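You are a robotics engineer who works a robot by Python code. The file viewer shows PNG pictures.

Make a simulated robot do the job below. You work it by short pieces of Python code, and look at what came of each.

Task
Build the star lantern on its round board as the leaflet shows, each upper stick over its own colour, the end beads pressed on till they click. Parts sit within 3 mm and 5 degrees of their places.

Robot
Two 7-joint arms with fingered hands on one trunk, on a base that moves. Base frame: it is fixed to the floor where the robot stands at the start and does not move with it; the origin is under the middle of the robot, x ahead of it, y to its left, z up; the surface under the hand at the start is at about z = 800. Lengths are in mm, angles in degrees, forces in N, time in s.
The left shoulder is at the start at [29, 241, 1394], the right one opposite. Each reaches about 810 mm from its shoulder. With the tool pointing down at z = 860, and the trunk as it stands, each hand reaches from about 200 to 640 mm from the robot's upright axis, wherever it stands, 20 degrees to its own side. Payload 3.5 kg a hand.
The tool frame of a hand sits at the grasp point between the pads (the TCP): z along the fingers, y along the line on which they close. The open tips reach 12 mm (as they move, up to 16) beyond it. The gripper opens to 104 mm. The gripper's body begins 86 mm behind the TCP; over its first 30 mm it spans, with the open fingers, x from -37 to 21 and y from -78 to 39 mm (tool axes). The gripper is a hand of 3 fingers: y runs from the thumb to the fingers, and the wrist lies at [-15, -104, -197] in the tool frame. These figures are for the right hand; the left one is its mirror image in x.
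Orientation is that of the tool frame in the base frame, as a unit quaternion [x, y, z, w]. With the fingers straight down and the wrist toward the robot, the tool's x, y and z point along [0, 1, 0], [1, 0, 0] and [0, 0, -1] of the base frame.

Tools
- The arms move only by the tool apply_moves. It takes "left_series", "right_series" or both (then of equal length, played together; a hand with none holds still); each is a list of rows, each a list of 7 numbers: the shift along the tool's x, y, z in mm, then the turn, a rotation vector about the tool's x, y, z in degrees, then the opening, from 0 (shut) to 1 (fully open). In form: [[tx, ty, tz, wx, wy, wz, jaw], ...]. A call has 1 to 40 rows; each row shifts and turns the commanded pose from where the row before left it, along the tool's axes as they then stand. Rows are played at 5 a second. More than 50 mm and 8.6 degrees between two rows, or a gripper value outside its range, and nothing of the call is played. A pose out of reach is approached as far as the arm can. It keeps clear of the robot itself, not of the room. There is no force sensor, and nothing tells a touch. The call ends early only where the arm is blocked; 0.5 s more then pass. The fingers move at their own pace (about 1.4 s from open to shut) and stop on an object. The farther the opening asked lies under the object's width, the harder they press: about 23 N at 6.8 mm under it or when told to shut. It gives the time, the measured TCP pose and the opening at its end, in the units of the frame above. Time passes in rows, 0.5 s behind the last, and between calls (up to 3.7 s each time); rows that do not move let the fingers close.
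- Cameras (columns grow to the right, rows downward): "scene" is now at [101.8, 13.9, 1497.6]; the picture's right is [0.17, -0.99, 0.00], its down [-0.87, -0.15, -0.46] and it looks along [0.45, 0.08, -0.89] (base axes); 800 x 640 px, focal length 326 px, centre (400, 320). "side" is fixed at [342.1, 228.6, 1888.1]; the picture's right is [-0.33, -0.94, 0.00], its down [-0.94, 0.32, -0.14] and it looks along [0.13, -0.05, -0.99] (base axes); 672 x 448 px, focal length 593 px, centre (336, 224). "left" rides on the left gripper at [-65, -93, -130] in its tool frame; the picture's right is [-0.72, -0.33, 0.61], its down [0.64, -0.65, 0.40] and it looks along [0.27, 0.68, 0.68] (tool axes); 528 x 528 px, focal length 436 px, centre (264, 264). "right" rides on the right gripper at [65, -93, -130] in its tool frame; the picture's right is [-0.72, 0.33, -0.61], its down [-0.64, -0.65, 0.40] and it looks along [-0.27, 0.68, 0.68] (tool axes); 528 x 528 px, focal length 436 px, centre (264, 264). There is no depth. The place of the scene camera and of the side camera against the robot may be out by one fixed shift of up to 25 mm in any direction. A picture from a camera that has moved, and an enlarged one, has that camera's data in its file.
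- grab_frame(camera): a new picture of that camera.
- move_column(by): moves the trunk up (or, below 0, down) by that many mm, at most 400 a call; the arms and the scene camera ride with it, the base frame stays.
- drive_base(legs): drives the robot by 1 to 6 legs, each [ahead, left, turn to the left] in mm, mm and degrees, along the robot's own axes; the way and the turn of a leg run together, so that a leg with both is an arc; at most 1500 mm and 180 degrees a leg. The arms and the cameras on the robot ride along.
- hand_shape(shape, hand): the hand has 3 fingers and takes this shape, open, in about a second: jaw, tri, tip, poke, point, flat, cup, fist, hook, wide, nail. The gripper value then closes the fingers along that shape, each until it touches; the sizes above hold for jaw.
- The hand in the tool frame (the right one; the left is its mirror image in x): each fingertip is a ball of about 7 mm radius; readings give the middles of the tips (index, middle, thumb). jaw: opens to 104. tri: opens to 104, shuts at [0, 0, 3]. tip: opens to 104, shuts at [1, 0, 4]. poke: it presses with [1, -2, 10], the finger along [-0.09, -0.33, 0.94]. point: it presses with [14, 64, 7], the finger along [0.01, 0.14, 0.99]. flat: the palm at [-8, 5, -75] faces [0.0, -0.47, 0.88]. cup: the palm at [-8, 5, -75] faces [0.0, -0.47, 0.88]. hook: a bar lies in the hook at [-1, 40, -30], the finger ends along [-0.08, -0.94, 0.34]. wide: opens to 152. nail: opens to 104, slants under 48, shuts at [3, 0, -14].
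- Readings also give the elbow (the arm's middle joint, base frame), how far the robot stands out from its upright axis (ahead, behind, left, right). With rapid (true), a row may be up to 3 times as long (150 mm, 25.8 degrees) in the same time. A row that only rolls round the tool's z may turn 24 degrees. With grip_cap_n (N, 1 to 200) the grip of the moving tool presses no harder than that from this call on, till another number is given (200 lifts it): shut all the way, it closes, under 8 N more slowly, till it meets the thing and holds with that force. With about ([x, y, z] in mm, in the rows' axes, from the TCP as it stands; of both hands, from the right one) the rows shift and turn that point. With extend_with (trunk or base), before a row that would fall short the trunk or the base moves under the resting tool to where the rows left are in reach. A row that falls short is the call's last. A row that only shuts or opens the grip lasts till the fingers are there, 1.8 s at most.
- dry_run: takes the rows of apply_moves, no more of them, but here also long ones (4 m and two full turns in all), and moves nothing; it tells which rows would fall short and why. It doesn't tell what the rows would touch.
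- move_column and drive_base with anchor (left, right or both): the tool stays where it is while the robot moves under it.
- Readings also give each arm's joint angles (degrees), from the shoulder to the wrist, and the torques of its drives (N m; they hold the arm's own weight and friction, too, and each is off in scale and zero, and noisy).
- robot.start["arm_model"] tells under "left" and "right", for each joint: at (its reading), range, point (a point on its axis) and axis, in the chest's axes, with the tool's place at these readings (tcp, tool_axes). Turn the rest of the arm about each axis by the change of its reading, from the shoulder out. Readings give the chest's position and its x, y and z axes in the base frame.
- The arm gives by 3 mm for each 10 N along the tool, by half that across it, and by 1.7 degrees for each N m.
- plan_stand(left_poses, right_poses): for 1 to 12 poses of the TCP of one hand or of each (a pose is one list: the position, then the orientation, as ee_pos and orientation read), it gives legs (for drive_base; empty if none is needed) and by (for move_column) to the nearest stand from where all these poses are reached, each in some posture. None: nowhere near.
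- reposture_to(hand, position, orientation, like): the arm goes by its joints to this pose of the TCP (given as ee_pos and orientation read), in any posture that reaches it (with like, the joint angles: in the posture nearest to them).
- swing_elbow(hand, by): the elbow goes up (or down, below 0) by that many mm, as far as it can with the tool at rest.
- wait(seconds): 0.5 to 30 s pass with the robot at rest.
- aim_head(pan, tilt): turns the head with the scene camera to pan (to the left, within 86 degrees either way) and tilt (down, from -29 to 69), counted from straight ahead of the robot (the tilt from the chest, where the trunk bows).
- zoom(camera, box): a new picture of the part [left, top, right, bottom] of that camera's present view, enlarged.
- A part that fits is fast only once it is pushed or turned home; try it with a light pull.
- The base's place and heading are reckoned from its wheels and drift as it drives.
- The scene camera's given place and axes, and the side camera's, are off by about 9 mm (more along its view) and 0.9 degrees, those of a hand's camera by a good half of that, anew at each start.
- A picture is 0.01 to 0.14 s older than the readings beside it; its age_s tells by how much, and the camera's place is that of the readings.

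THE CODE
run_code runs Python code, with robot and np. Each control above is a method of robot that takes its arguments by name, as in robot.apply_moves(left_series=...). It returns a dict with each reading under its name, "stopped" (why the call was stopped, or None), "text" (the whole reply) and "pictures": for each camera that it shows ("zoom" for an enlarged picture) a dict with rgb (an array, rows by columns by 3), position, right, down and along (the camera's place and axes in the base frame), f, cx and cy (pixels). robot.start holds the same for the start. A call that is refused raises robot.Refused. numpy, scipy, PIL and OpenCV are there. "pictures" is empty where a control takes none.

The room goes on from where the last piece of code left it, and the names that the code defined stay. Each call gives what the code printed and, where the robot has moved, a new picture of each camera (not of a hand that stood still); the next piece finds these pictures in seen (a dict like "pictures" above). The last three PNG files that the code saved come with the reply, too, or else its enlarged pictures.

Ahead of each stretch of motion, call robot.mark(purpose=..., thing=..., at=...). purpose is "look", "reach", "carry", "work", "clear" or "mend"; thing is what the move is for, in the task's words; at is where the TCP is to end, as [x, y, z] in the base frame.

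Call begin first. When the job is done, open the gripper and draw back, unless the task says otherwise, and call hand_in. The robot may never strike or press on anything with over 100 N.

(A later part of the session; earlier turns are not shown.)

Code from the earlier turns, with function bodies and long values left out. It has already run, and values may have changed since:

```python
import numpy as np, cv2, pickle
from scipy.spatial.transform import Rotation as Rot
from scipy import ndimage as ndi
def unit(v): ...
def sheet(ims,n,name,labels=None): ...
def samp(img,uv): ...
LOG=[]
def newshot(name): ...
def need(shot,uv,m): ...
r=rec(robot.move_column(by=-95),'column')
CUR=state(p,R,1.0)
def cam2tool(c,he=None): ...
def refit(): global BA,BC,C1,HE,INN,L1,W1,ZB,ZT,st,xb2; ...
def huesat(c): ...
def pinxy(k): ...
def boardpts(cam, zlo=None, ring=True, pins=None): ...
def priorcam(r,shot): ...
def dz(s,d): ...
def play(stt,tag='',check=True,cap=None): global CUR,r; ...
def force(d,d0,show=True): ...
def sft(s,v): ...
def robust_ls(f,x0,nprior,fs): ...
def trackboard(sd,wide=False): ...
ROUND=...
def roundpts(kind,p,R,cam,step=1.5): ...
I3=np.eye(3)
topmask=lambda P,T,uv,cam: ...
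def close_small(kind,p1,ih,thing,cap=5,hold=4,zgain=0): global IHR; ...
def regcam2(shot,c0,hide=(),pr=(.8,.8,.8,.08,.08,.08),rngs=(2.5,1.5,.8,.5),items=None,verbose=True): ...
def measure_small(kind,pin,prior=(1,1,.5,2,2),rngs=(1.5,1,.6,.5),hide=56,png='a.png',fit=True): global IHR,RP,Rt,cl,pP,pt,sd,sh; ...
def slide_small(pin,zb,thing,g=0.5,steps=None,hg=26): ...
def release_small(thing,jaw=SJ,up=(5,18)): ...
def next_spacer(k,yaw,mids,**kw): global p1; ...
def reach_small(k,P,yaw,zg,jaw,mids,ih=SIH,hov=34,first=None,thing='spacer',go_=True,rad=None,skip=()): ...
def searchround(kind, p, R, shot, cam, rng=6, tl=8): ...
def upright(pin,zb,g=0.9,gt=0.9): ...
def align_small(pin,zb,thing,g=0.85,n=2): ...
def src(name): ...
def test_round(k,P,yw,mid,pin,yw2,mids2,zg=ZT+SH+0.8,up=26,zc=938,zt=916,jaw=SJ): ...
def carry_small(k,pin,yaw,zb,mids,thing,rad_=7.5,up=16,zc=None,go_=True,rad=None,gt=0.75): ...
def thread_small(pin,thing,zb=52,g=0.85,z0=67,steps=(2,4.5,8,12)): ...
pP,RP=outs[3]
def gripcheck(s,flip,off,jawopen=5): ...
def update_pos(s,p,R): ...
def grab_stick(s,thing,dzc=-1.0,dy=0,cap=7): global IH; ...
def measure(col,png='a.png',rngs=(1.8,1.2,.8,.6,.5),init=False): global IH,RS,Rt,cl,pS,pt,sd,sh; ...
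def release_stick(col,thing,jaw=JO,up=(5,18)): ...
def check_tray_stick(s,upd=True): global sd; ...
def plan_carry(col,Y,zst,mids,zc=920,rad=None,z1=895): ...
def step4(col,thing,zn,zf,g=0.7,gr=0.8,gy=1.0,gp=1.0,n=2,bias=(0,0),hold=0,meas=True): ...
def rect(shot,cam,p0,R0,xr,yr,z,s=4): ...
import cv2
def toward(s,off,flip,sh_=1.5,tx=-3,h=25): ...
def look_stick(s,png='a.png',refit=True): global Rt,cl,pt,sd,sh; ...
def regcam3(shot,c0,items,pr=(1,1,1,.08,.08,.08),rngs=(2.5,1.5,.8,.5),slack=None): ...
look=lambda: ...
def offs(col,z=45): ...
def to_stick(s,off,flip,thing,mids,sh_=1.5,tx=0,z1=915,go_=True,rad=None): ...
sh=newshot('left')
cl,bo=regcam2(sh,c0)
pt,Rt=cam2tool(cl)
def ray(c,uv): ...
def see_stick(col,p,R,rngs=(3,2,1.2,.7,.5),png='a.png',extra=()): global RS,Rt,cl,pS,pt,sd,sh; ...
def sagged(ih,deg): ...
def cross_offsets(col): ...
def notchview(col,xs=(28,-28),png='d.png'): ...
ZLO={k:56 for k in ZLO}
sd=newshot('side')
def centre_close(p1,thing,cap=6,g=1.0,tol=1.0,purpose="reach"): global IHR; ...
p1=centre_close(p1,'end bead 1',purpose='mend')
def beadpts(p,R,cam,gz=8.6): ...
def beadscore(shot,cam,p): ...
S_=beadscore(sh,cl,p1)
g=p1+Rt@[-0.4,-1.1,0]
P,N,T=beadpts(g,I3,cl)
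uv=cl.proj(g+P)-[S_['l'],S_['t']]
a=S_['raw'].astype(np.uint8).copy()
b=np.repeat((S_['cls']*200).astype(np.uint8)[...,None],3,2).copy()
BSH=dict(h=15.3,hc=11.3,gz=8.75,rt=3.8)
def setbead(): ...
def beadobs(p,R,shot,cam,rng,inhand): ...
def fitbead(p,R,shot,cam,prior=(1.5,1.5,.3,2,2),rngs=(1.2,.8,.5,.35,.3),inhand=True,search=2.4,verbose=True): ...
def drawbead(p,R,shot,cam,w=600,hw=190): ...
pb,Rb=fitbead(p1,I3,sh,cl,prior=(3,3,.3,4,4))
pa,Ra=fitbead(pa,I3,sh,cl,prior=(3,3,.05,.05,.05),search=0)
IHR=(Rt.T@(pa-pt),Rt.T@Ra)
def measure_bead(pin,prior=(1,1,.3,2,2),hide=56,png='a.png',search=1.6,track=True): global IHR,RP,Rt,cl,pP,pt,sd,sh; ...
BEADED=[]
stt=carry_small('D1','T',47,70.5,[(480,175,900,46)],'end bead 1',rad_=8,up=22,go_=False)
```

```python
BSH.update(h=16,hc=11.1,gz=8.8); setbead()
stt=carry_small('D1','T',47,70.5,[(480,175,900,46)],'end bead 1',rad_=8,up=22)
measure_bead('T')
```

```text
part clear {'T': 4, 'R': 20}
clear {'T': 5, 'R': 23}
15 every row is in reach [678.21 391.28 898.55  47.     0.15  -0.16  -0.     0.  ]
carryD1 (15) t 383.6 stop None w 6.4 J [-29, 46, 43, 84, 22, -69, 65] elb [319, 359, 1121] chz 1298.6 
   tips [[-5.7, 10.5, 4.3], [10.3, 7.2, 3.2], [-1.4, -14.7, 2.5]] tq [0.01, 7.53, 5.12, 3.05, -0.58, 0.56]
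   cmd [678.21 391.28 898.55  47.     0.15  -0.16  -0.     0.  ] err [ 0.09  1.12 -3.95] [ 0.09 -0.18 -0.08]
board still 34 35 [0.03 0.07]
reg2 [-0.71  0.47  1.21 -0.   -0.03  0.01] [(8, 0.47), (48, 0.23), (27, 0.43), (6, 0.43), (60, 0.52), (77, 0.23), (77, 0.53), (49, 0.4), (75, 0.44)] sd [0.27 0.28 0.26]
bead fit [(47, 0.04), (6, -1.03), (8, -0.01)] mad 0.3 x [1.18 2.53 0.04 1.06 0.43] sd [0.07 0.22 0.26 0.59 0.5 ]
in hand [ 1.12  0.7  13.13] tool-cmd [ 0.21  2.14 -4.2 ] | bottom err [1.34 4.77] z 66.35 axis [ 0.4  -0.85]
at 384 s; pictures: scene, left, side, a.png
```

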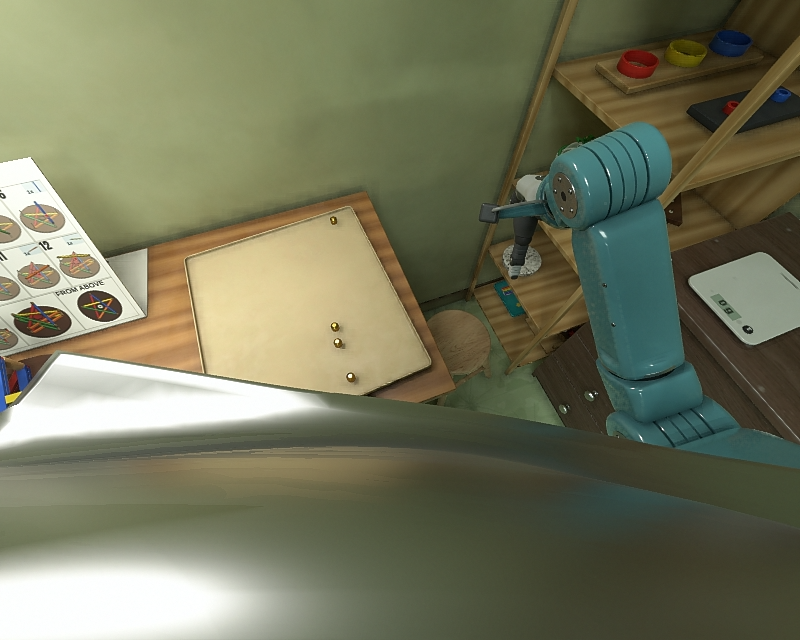

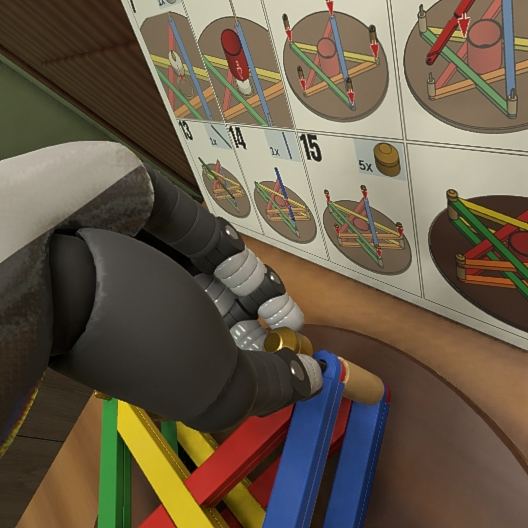

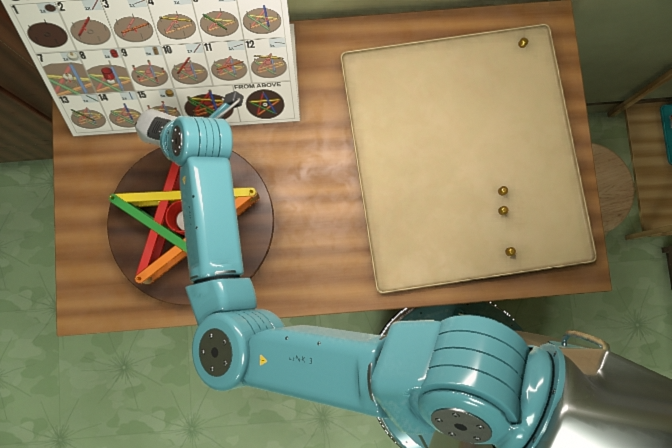

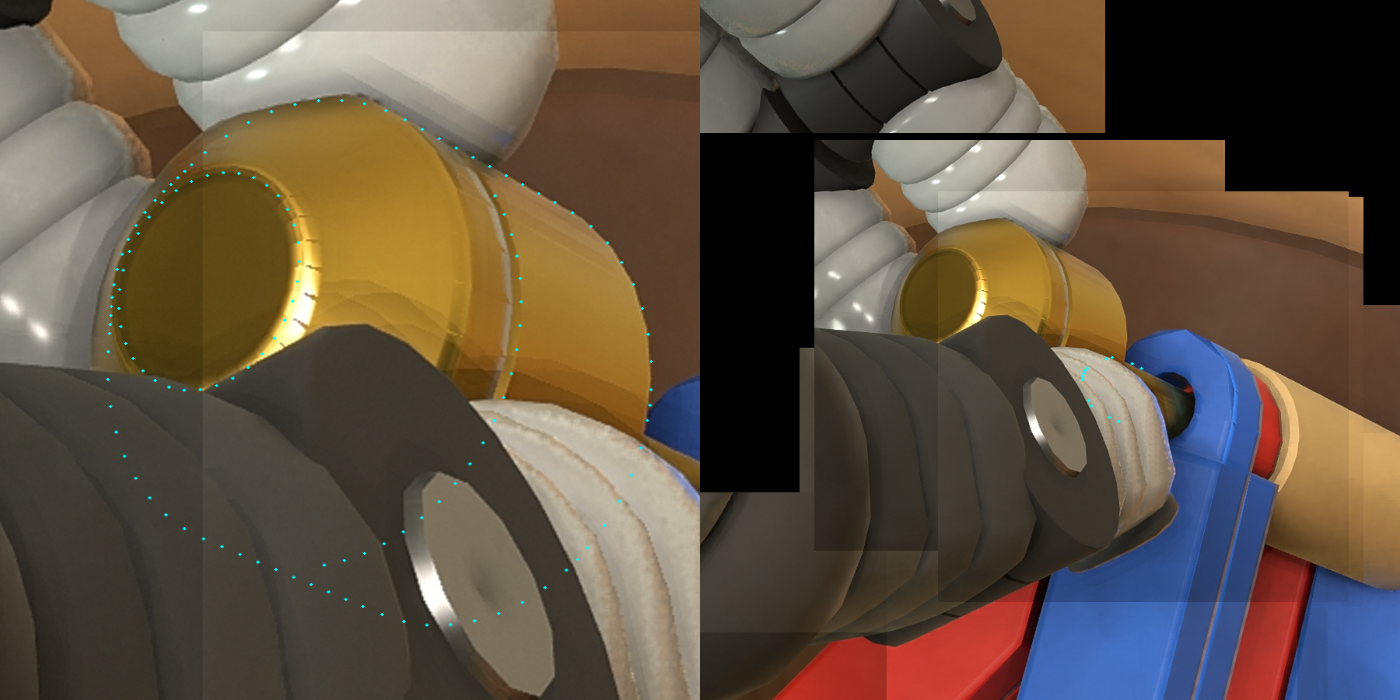

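```python
BSH.update(h=16,hc=11.8,gz=8.9); setbead()
pP,RP=fitbead(pP,RP,sh,cl,prior=(1,1,.2,2,2),search=0); IHR=(Rt.T@(pP-pt),Rt.T@RP); print(IHR[0],pP[:2]-pinxy('T'),pP[2]-ZB,np.degrees(RP[:2,2]))
t=upright('T',67.3,0.85,gt=0); robot.mark(purpose="carry",thing='end bead 1',at=list(t[:3])); m=(CUR+t)/2; m[2]=t[2]+0.5
play([m,t],'align',check=False); force(LOG[-1],LOG[-2])
measure_bead('T',track=False)
```

```text
bead fit [(36, 0.14), (10, -0.45), (8, -0.28)] mad 0.47 x [-0.12 -0.1  -0.09  0.97 -0.79] sd [0.06 0.16 0.19 0.65 0.5 ]
[ 1.15  0.74 13.22] [1.34 4.82] 66.26324750472577 [-0.36 -1.85]
align (2) t 384.3 stop None w 6.4 J [-29, 45, 43, 85, 21, -70, 66] elb [319, 357, 1120] chz 1298.6 
   tips [[-5.7, 10.5, 4.3], [10.3, 7.2, 3.2], [-1.4, -14.7, 2.5]] tq [0.21, 8.0, 5.02, 2.94, -0.54, 0.36]
   cmd [677.07 387.18 899.59  47.     0.15  -0.16  -0.     0.  ] err [ 0.13  0.92 -2.69] [ 0.13 -0.08 -0.18]
force on hand [ 1.09  0.27 -0.99] sd [0.86 0.58 1.15] res [ 0.29  0.46 -0.17 -0.23  0.02 -0.06  0.02]
reg2 [-1.13  1.27  1.65 -0.03 -0.02 -0.  ] [(3, 0.06), (49, 0.19), (25, 0.47), (5, 0.47), (64, 0.47), (74, 0.29), (78, 0.57), (53, 0.37), (75, 0.38)] sd [0.27 0.29 0.27]
bead fit [(36, 0.13), (8, -0.37), (9, -0.35)] mad 0.53 x [-0. -0.  0.  0.  0.] sd [0.07 0.23 0.27 0.65 0.51]
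in hand [ 1.15  0.74 13.22] tool-cmd [-0.22  2.46 -3.8 ] | bottom err [-0.24  1.05] z 67.7 axis [-0.3  -1.87]
at 384 s; pictures: scene, left, side, a.png
```

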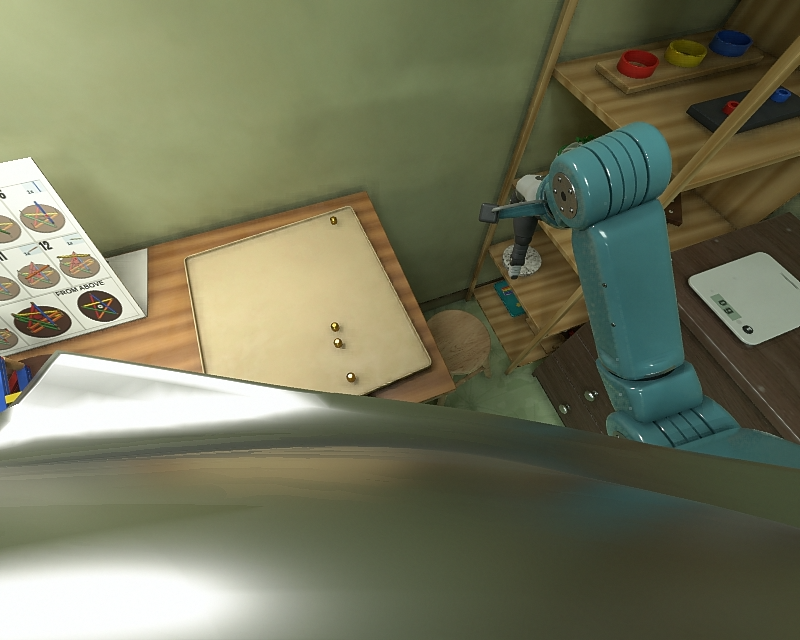

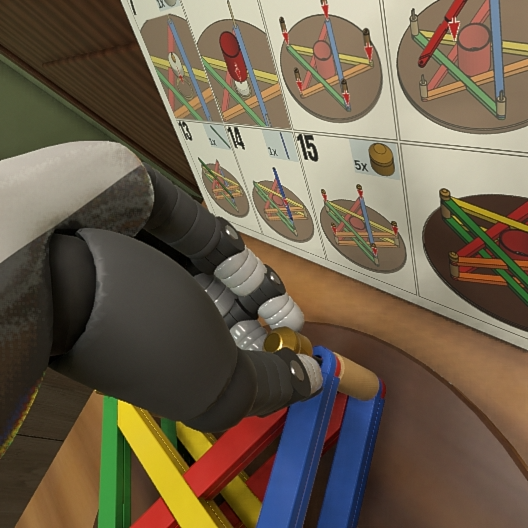

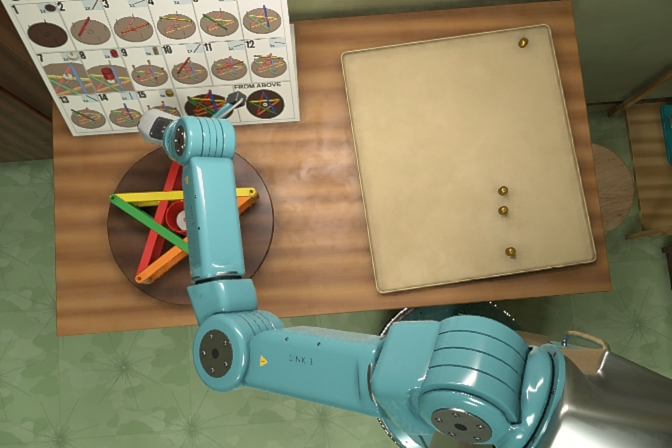

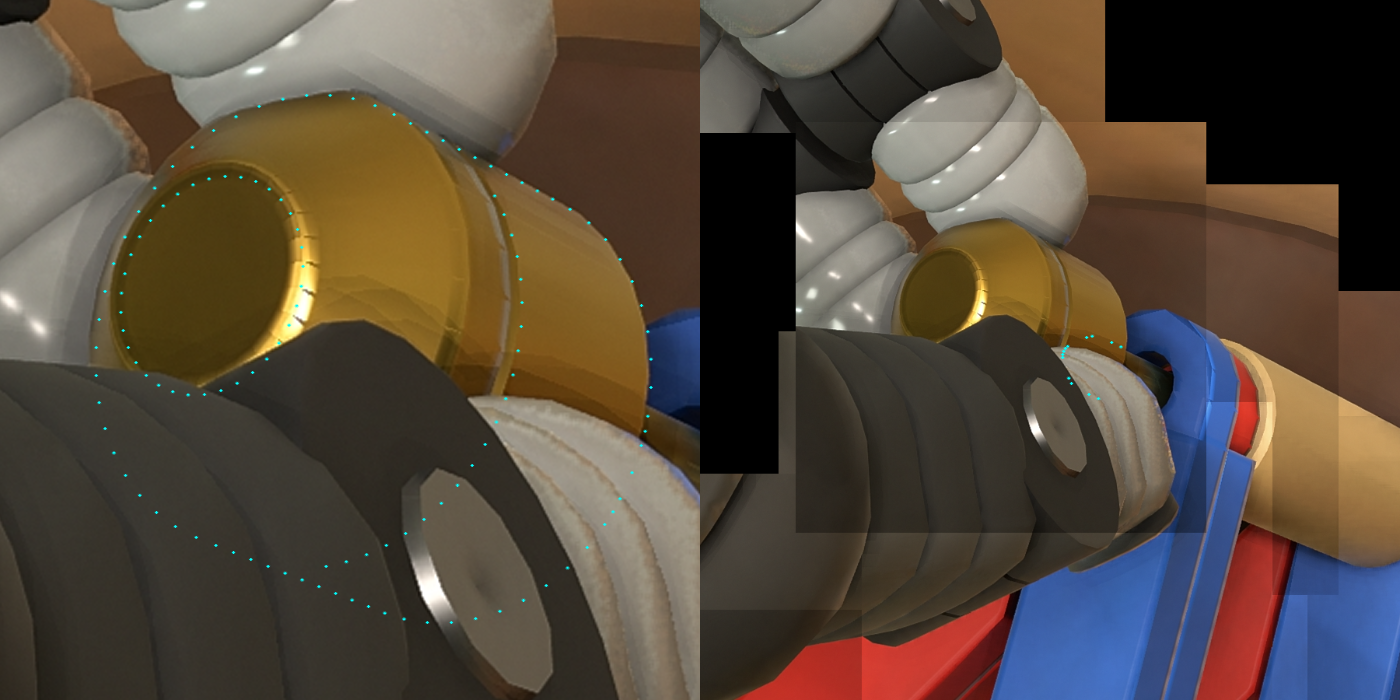

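```python
t=upright('T',66.5,0.85,gt=0); e=dz(t,-9.5); robot.mark(purpose="carry",thing='end bead 1',at=list(e[:3])); k0=len(LOG)-1
play([t,dz(t,-2),dz(t,-4.5),dz(t,-7.5),e],'thread',check=False); force(LOG[-1],LOG[k0])
measure_bead('T',track=False,prior=(1,1,1.5,2,2))
```

```text
thread (5) t 385.6 stop None w 6.7 J [-28, 45, 42, 85, 20, -69, 66] elb [319, 360, 1118] chz 1299.2 
   tips [[-4.4, 11.0, 2.9], [11.2, 6.0, 2.8], [-1.4, -14.7, 2.5]] tq [-0.49, 5.82, 2.85, 1.32, 0.04, 0.15]
   cmd [677.28 386.29 888.89  47.     0.15  -0.16  -0.     0.  ] err [ 1.12 -0.49  1.11] [-0.14 -0.46 -0.18]
force on hand [-1.31 -0.12  7.66] sd [0.88 0.58 1.16] res [ 0.08  0.57 -0.16 -0.24  0.04 -0.04  0.01]
reg2 [-0.6   1.16  1.37 -0.03 -0.01  0.01] [(4, 0.35), (52, 0.24), (23, 0.42), (5, 0.43), (64, 0.47), (69, 0.29), (80, 0.57), (53, 0.37), (65, 0.38)] sd [0.27 0.29 0.28]
bead fit [(32, -0.02), (15, -0.5), (8, -0.01)] mad 0.41 x [0.18 0.91 0.12 5.62 2.4 ] sd [0.13 0.48 0.59 0.58 0.54]
in hand [ 2.52  1.89 13.01] tool-cmd [0.36 1.05 0.28] | bottom err [0.38 0.54] z 61.28 axis [ 2.01 -7.46]
at 386 s; pictures: scene, left, side, a.png
```

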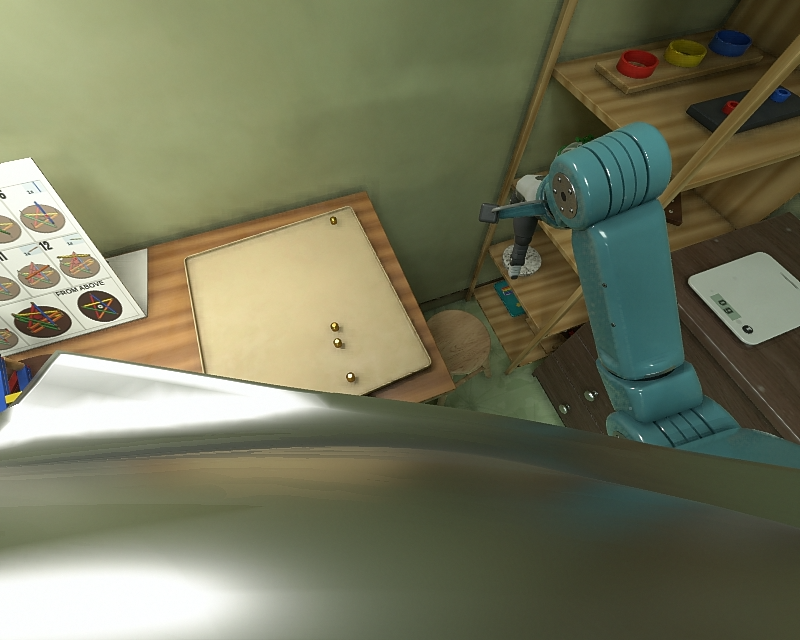

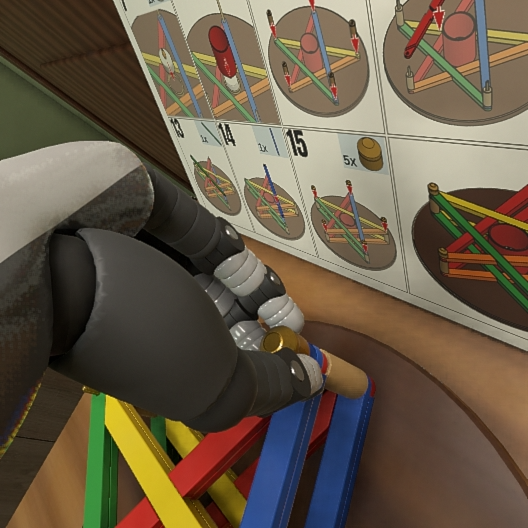

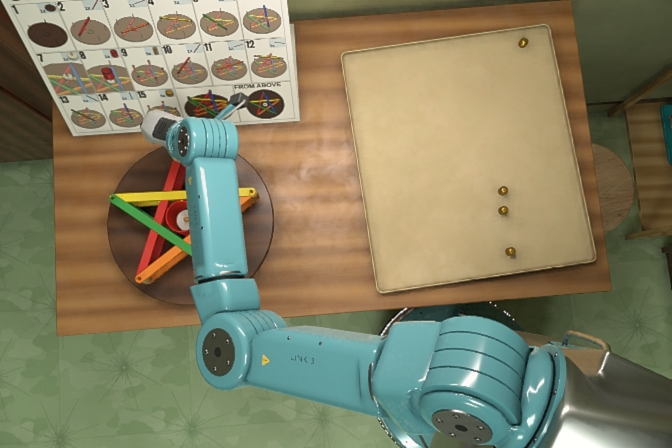

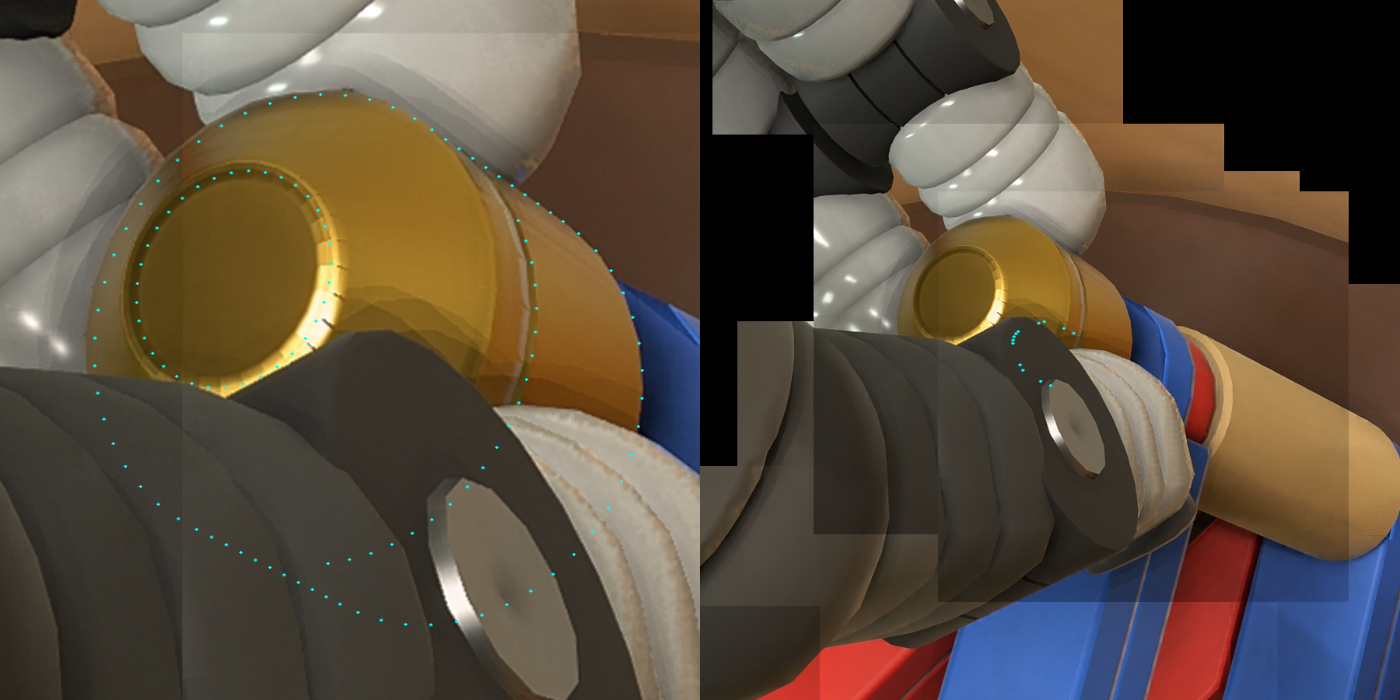

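```python
K0=k0
e=(pP+RP[:,2]*9.5)[:2]-pinxy('T'); print('grip level offset',e, 'vs bottom',e-(pP[:2]-pinxy('T')))
t=sft(CUR,[-0.5,1.3,0]); robot.mark(purpose="work",thing='end bead 1',at=list(t[:3]))
play([t,t],'upright',check=False,cap=12); force(LOG[-1],LOG[K0])
measure_bead('T',track=False,prior=(1,1,1.0,5,5))
```

```text
grip level offset [ 0.72 -0.7 ] vs bottom [ 0.33 -1.24]
upright (2) t 386.3 stop None w 6.7 J [-28, 45, 42, 84, 20, -69, 66] elb [315, 355, 1117] chz 1299.9 
   tips [[-6.0, 9.5, 4.1], [11.4, 6.7, 3.9], [0.1, -12.0, 3.3]] tq [0.33, 7.7, 5.07, 2.64, -0.49, 0.57]
   cmd [676.78 387.59 888.89  47.     0.15  -0.16  -0.     0.  ] err [ 0.32  0.71 -3.49] [ 0.09 -0.18 -0.08]
force on hand [-1.45 -0.31  1.74] sd [0.87 0.58 1.17] res [ 0.03 -0.12  0.26 -0.08  0.03  0.04 -0.04]
reg2 [-0.46  0.35  0.73 -0.    0.01  0.01] [(10, 1.94), (51, 0.26), (23, 0.51), (8, 0.56), (64, 0.48), (69, 0.24), (75, 0.57), (54, 0.41), (66, 0.4)] sd [0.26 0.28 0.27]
bead fit [(39, -0.22), (9, -0.08), (6, -0.33)] mad 0.44 x [ 0.55  0.07  1.25 -6.88 -0.42] sd [0.11 0.39 0.47 0.64 0.56]
in hand [ 1.35  1.59 11.85] tool-cmd [-0.12  1.8  -4.15] | bottom err [-0.    1.56] z 58.02 axis [ 1.59 -0.55]
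at 386 s; pictures: scene, left, side, a.png
```

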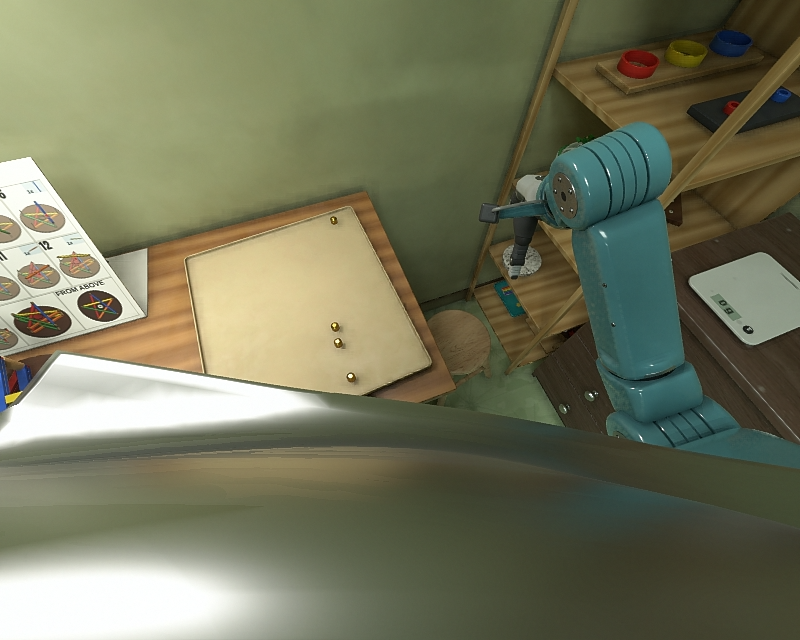

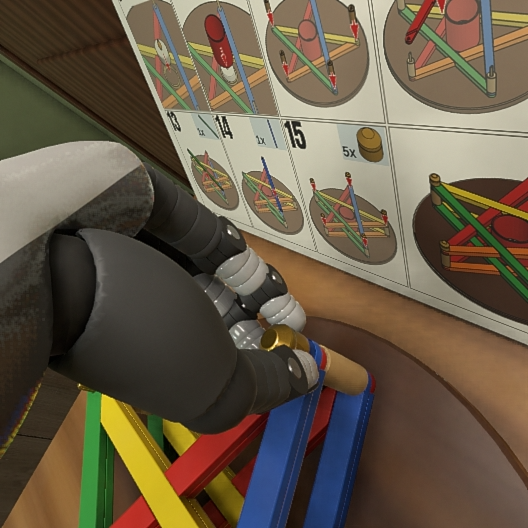

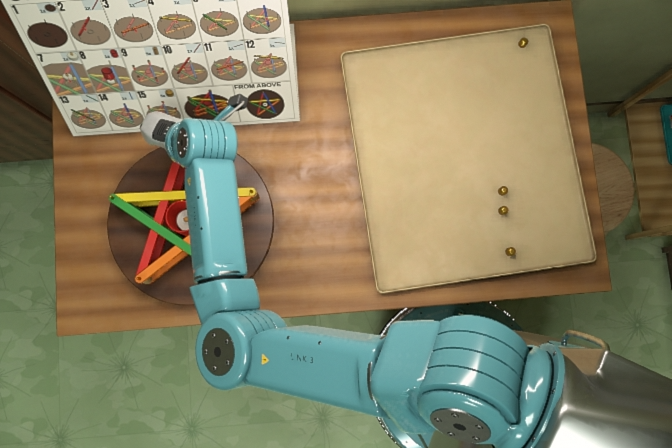

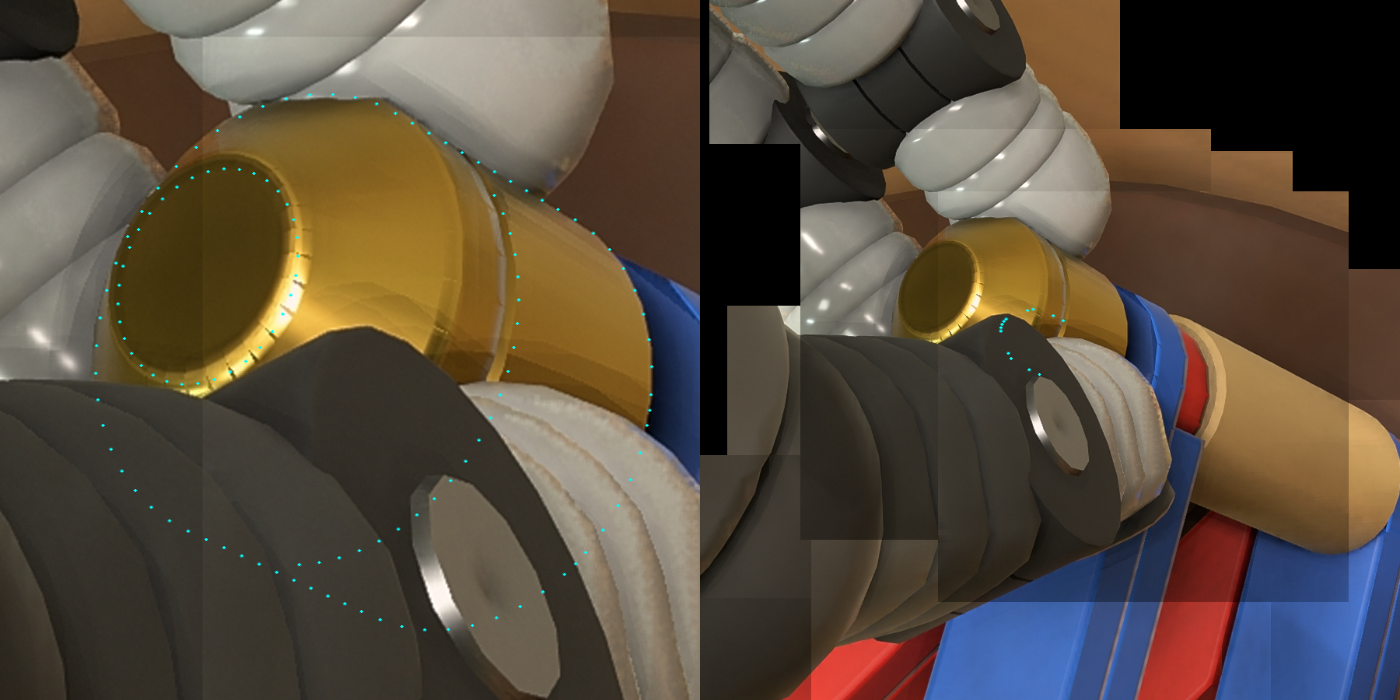

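```python
a=CUR.copy(); a[7]=0.23; t=sft(a,[0,-1.0,3.0]); robot.mark(purpose="work",thing='end bead 1',at=list(t[:3]))
play([a,t],'loosen',check=False); force(LOG[-1],LOG[K0])
def see_on_pin(pin,z0=57,png='a.png',inhand=True,lat=0.3):
    global sh,cl,pt,Rt,pP,RP
    sh=newshot('left'); c0=priorcam(r,sh); cl,bo=regcam2(sh,c0,{**{k:55 for k in BEADED},pin:55}); pt,Rt=cam2tool(cl)
    best=None
    for z in np.arange(z0-3,z0+6.1,1.0):
        p=np.r_[pinxy(pin),ZB+z]; need(sh,cl.proj(p+[0,0,7.5]),245); P,uv,nv,sg,T=beadobs(p,I3,sh,cl,0.5,inhand)
        if best is None or len(P)>best[0]: best=(len(P),p)
    p,R=fitbead(best[1],I3,sh,cl,prior=(lat,lat,3,3,3),search=1.0,inhand=inhand); 
    p0=np.r_[pinxy(pin),p[2]]; v=unit(p-cl.pos); s=-((p-p0)[:2]@v[:2])/(v[:2]@v[:2]); q=p+v*s
    print('bead bottom off',p[:2]-pinxy(pin),'z',round(p[2]-ZB,2),'| z if centred',round(q[2]-ZB,2),'side off',(q-p0)[:2],'axis',np.degrees(R[:2,2]),'in tool',Rt.T@(p-pt),'tool z',round(pt[2]-ZB,2)); pP,RP=p,R
    c=cl.proj(p); need(sh,c+[120,60],250)
    sheet([drawbead(p,R,sh,cl,700),cv2.resize(sh.crop(c,300,700/600),(700,700))],2,png); return p,R
see_on_pin('T',inhand=True)
```

```text
loosen (2) t 387.8 stop None w 23.9 J [-29, 45, 42, 85, 20, -70, 66] elb [318, 358, 1120] chz 1300.0 
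   tips [[-5.8, 18.9, 3.9], [10.6, 19.7, 3.8], [-0.4, -19.9, 2.6]] tq [0.32, 8.23, 5.14, 2.7, -0.41, 0.32]
   cmd [676.78 386.59 891.89  47.     0.15  -0.16  -0.     0.23] err [-0.08  0.21 -3.19] [-0.06 -0.25 -0.18]
force on hand [ 0.39  0.27 -0.15] sd [0.87 0.58 1.16] res [ 0.12  0.32  0.19 -0.3   0.07  0.01 -0.02]
reg2 [-0.85  0.49  1.07 -0.    0.03  0.01] [(52, 0.27), (13, 0.69), (3, 0.2), (64, 0.47), (58, 0.25), (66, 0.53), (53, 0.35), (52, 0.36)] sd [0.27 0.29 0.28]
bead fit [(52, 0.13), (15, 0.05), (17, -0.37)] mad 0.31 x [-0.1   0.36 -0.6  -3.5   0.66] sd [0.06 0.22 0.27 0.38 0.42]
bead bottom off [-0.2  -0.19] z 57.42 | z if centred 57.13 side off [-0.17  0.03] axis [0.66 3.5 ] in tool [ 1.32  1.49 16.2 ] tool z 73.63
at 388 s; pictures: scene, left, side, a.png
```

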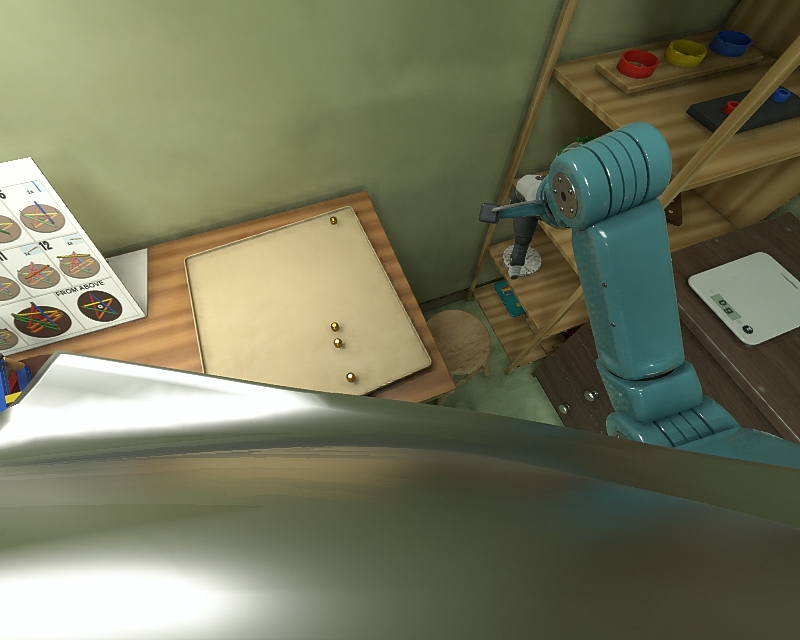

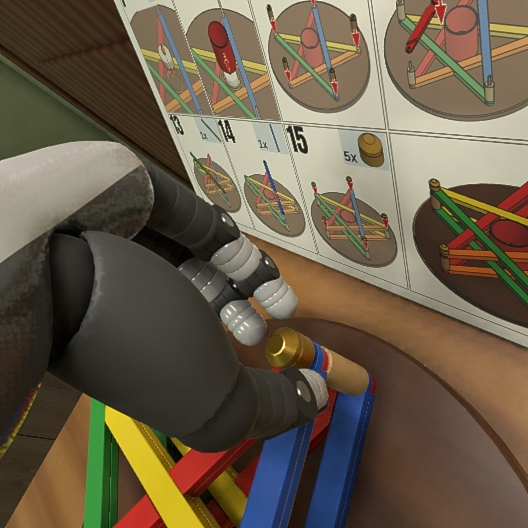

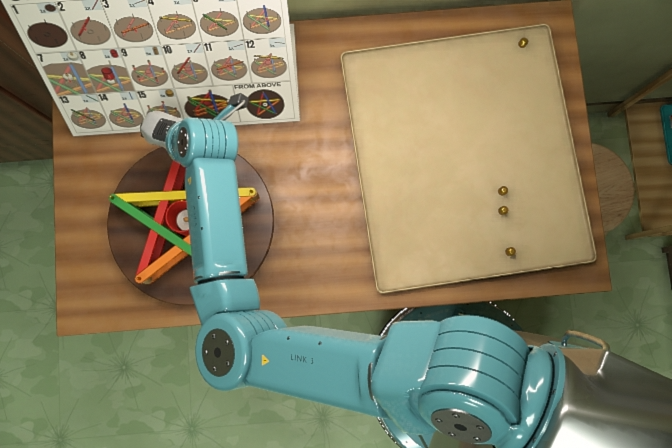

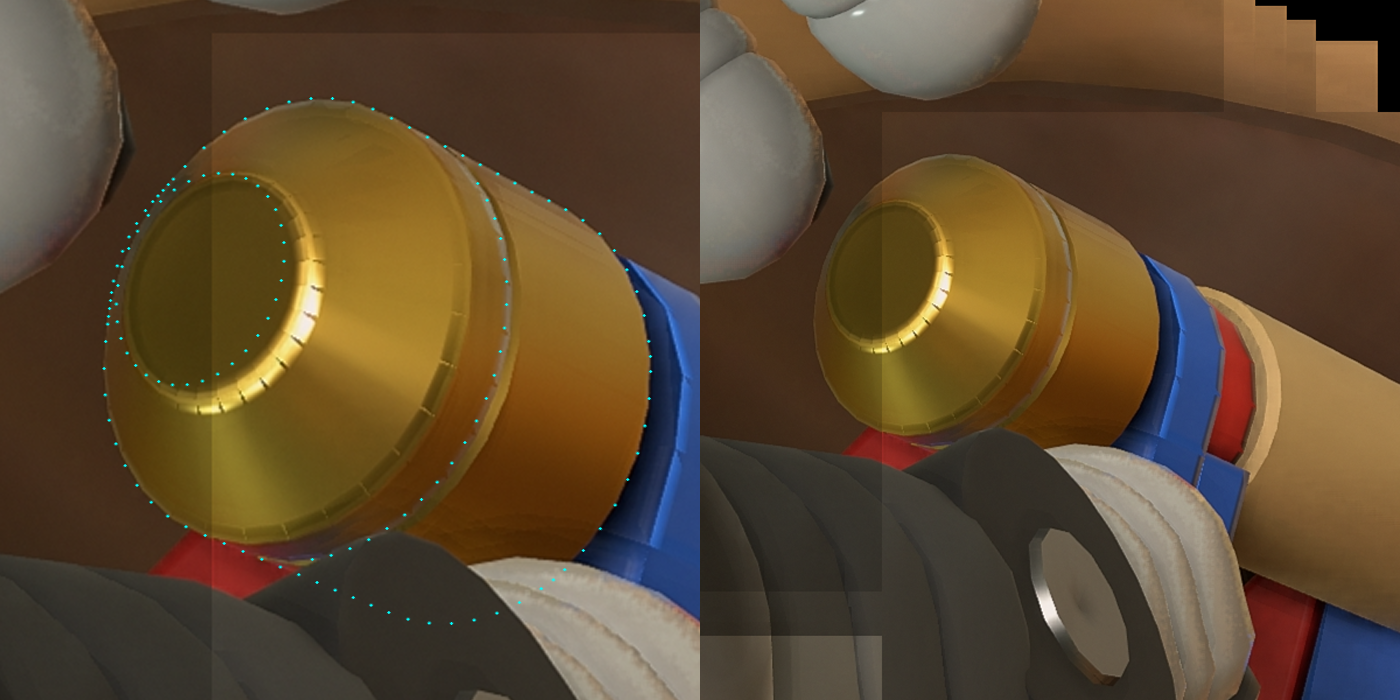

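```python
K0=len(LOG)-1; Z0=pt[2]-r['left_ee_pos'][2]
def pressinfo():
    F=force(LOG[-1],LOG[K0],show=False); print('F',F.round(1),'tool z',round(r['left_ee_pos'][2]+Z0-ZB,2),'w',r['left_width'],r['left_fingertips']); return F
c=dz(CUR,-1.5); c[7]=0; t=sft(c,[-0.7,1.0,-5.5]); robot.mark(purpose="work",thing='end bead 1',at=list(t[:3]))
play([c,c,c],'grip',check=False,cap=200); pressinfo()
play([c+(t-c)*.35,c+(t-c)*.7,t],'press',check=False); pressinfo()
see_on_pin('T',z0=56)
```

```text
grip (3) t 388.9 stop None w 9.5 J [-28, 45, 42, 84, 20, -69, 66] elb [317, 357, 1118] chz 1300.0 
   tips [[-6.2, 10.5, 4.4], [11.3, 10.7, 3.6], [-0.1, -12.1, 2.2]] tq [-0.05, 7.41, 4.73, 2.6, -0.42, 0.3]
   cmd [676.78 386.59 890.39  47.     0.15  -0.16  -0.     0.  ] err [ 0.02  1.11 -2.19] [-0.02 -0.14 -0.08]
F [-0.4 -0.3  1.6] tool z 73.13 w 9.5 [[-6.2, 10.5, 4.4], [11.3, 10.7, 3.6], [-0.1, -12.1, 2.2]]
press (3) t 390.0 stop None w 6.9 J [-28, 45, 42, 84, 20, -69, 66] elb [320, 356, 1115] chz 1300.0 
   tips [[-8.9, 4.9, 3.5], [11.8, 10.9, 4.8], [-1.0, -8.5, 1.6]] tq [-1.17, 5.91, 3.05, 0.82, -0.27, -0.41]
   cmd [676.08 387.59 884.89  47.     0.15  -0.16  -0.     0.  ] err [ 0.62 -1.89  2.21] [-0.12 -0.1  -0.18]
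F [ 0.8 -1.7  5.9] tool z 72.03 w 6.9 [[-8.9, 4.9, 3.5], [11.8, 10.9, 4.8], [-1.0, -8.5, 1.6]]
reg2 [-0.84  0.36  1.93  0.    0.01 -0.05] [(10, 1.87), (52, 0.25), (21, 0.5), (6, 0.27), (64, 0.51), (72, 0.31), (80, 0.6), (55, 0.4), (65, 0.4)] sd [0.26 0.29 0.27]
bead fit [(26, 0.06), (2, 0.0), (1, -0.05)] mad 0.27 x [-0.41  0.15 -0.08  0.1   2.47] sd [0.1  0.27 0.31 0.71 0.94]
bead bottom off [-0.8   0.16] z 57.93 | z if centred 57.97 side off [-0.8   0.13] axis [ 2.47 -0.1 ] in tool [ 2.3   1.78 12.4 ] tool z 70.35
at 390 s; pictures: scene, left, side, a.png
```

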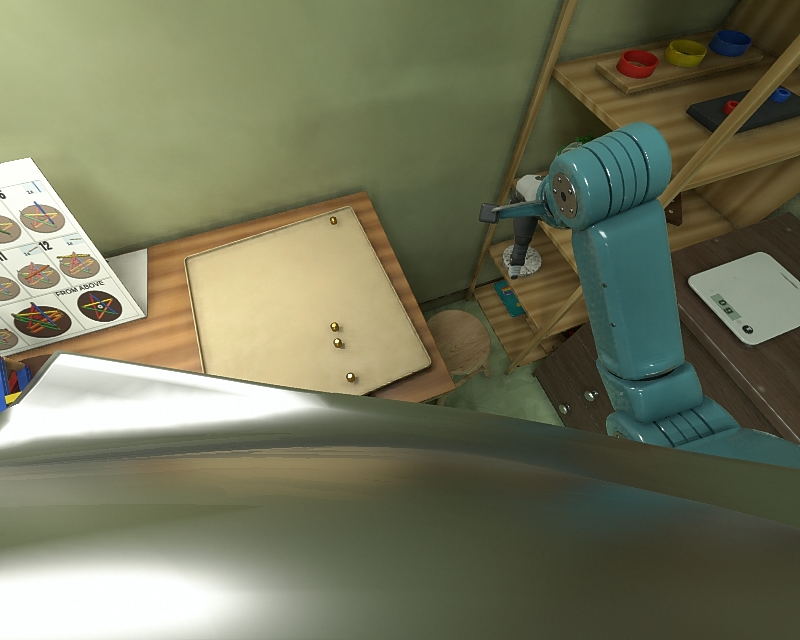

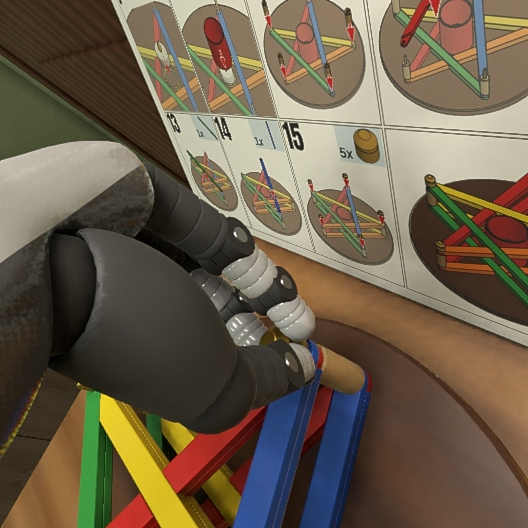

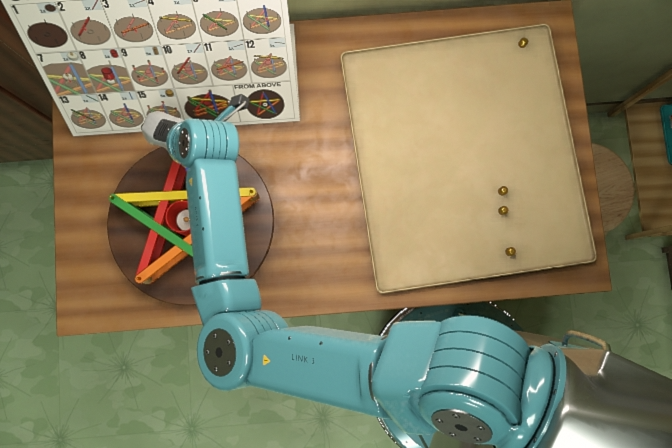

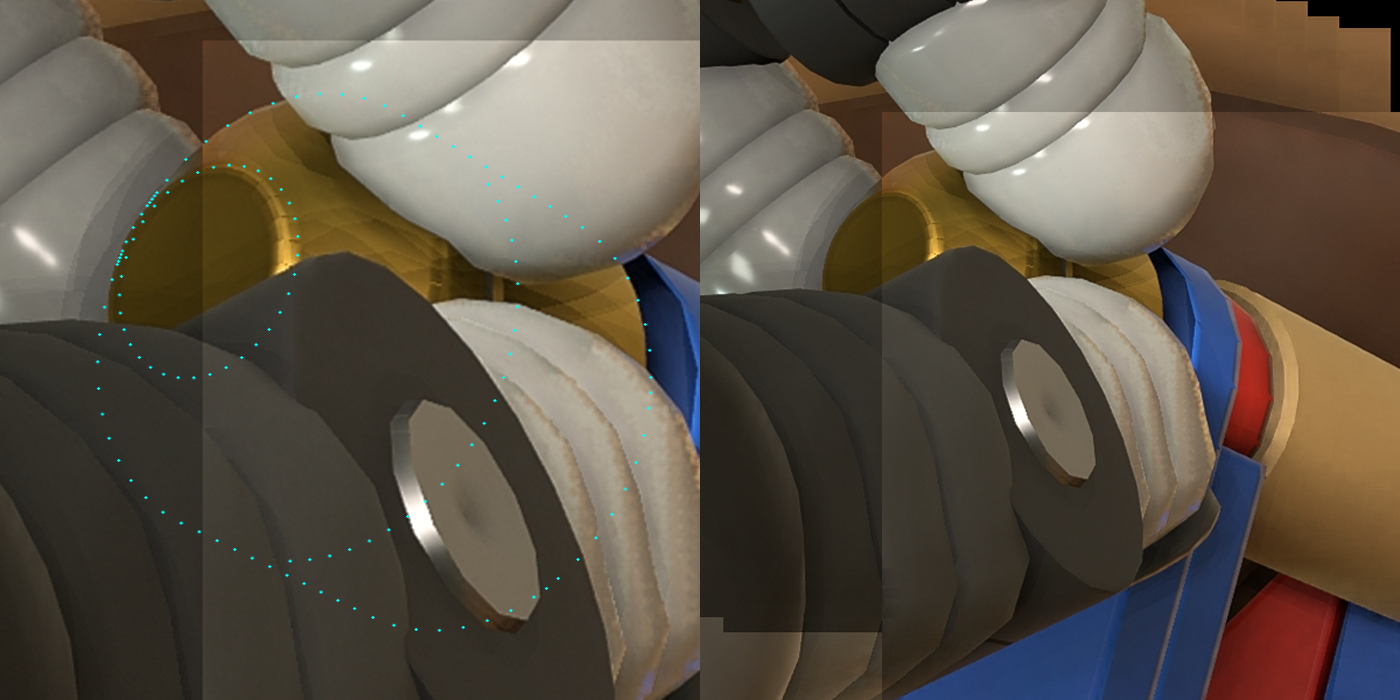

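```python
c=CUR.copy(); t=sft(c,[-0.6,1.0,-5.0]); robot.mark(purpose="work",thing='end bead 1',at=list(t[:3]))
play([c+(t-c)*.5,t],'press',check=False); pressinfo()
sd=newshot('side'); trackboard(sd)
see_on_pin('T',z0=56)
```

```text
press (2) t 390.8 stop None w 6.9 J [-28, 45, 41, 84, 20, -68, 66] elb [318, 355, 1115] chz 1299.1 
   tips [[-5.9, -3.4, -0.7], [9.9, 13.9, 5.1], [0.8, -8.1, 1.0]] tq [-3.2, 5.17, 4.16, -0.95, -1.3, -0.94]
   cmd [675.48 388.59 879.89  47.     0.15  -0.16  -0.     0.  ] err [ 1.22 -4.09  4.31] [-0.14 -0.46 -0.18]
F [ 1.2 -7.3  6.2] tool z 69.13 w 6.9 [[-5.9, -3.4, -0.7], [9.9, 13.9, 5.1], [0.8, -8.1, 1.0]]
BOARD MOVED [0.06 0.3 ] 0.060440926011075646 16 32
reg2 [ 0.52 -0.26  2.06  0.03  0.03 -0.02] [(10, 2.07), (54, 0.26), (22, 0.5), (8, 0.56), (64, 0.49), (65, 0.21), (82, 0.56), (55, 0.46), (50, 0.41)] sd [0.26 0.3  0.28]
bead fit [(9, 0.01), (3, -0.7)] mad 1.01 x [-0.07  0.   -0.68  1.07 -0.39] sd [0.27 0.3  0.33 1.44 2.88]
bead bottom off [-0.01  0.17] z 52.33 | z if centred 52.54 side off [-0.03  0.01] axis [-0.39 -1.07] in tool [ 3.58  3.33 14.63] tool z 67.0
at 391 s; pictures: scene, left, side, a.png
```

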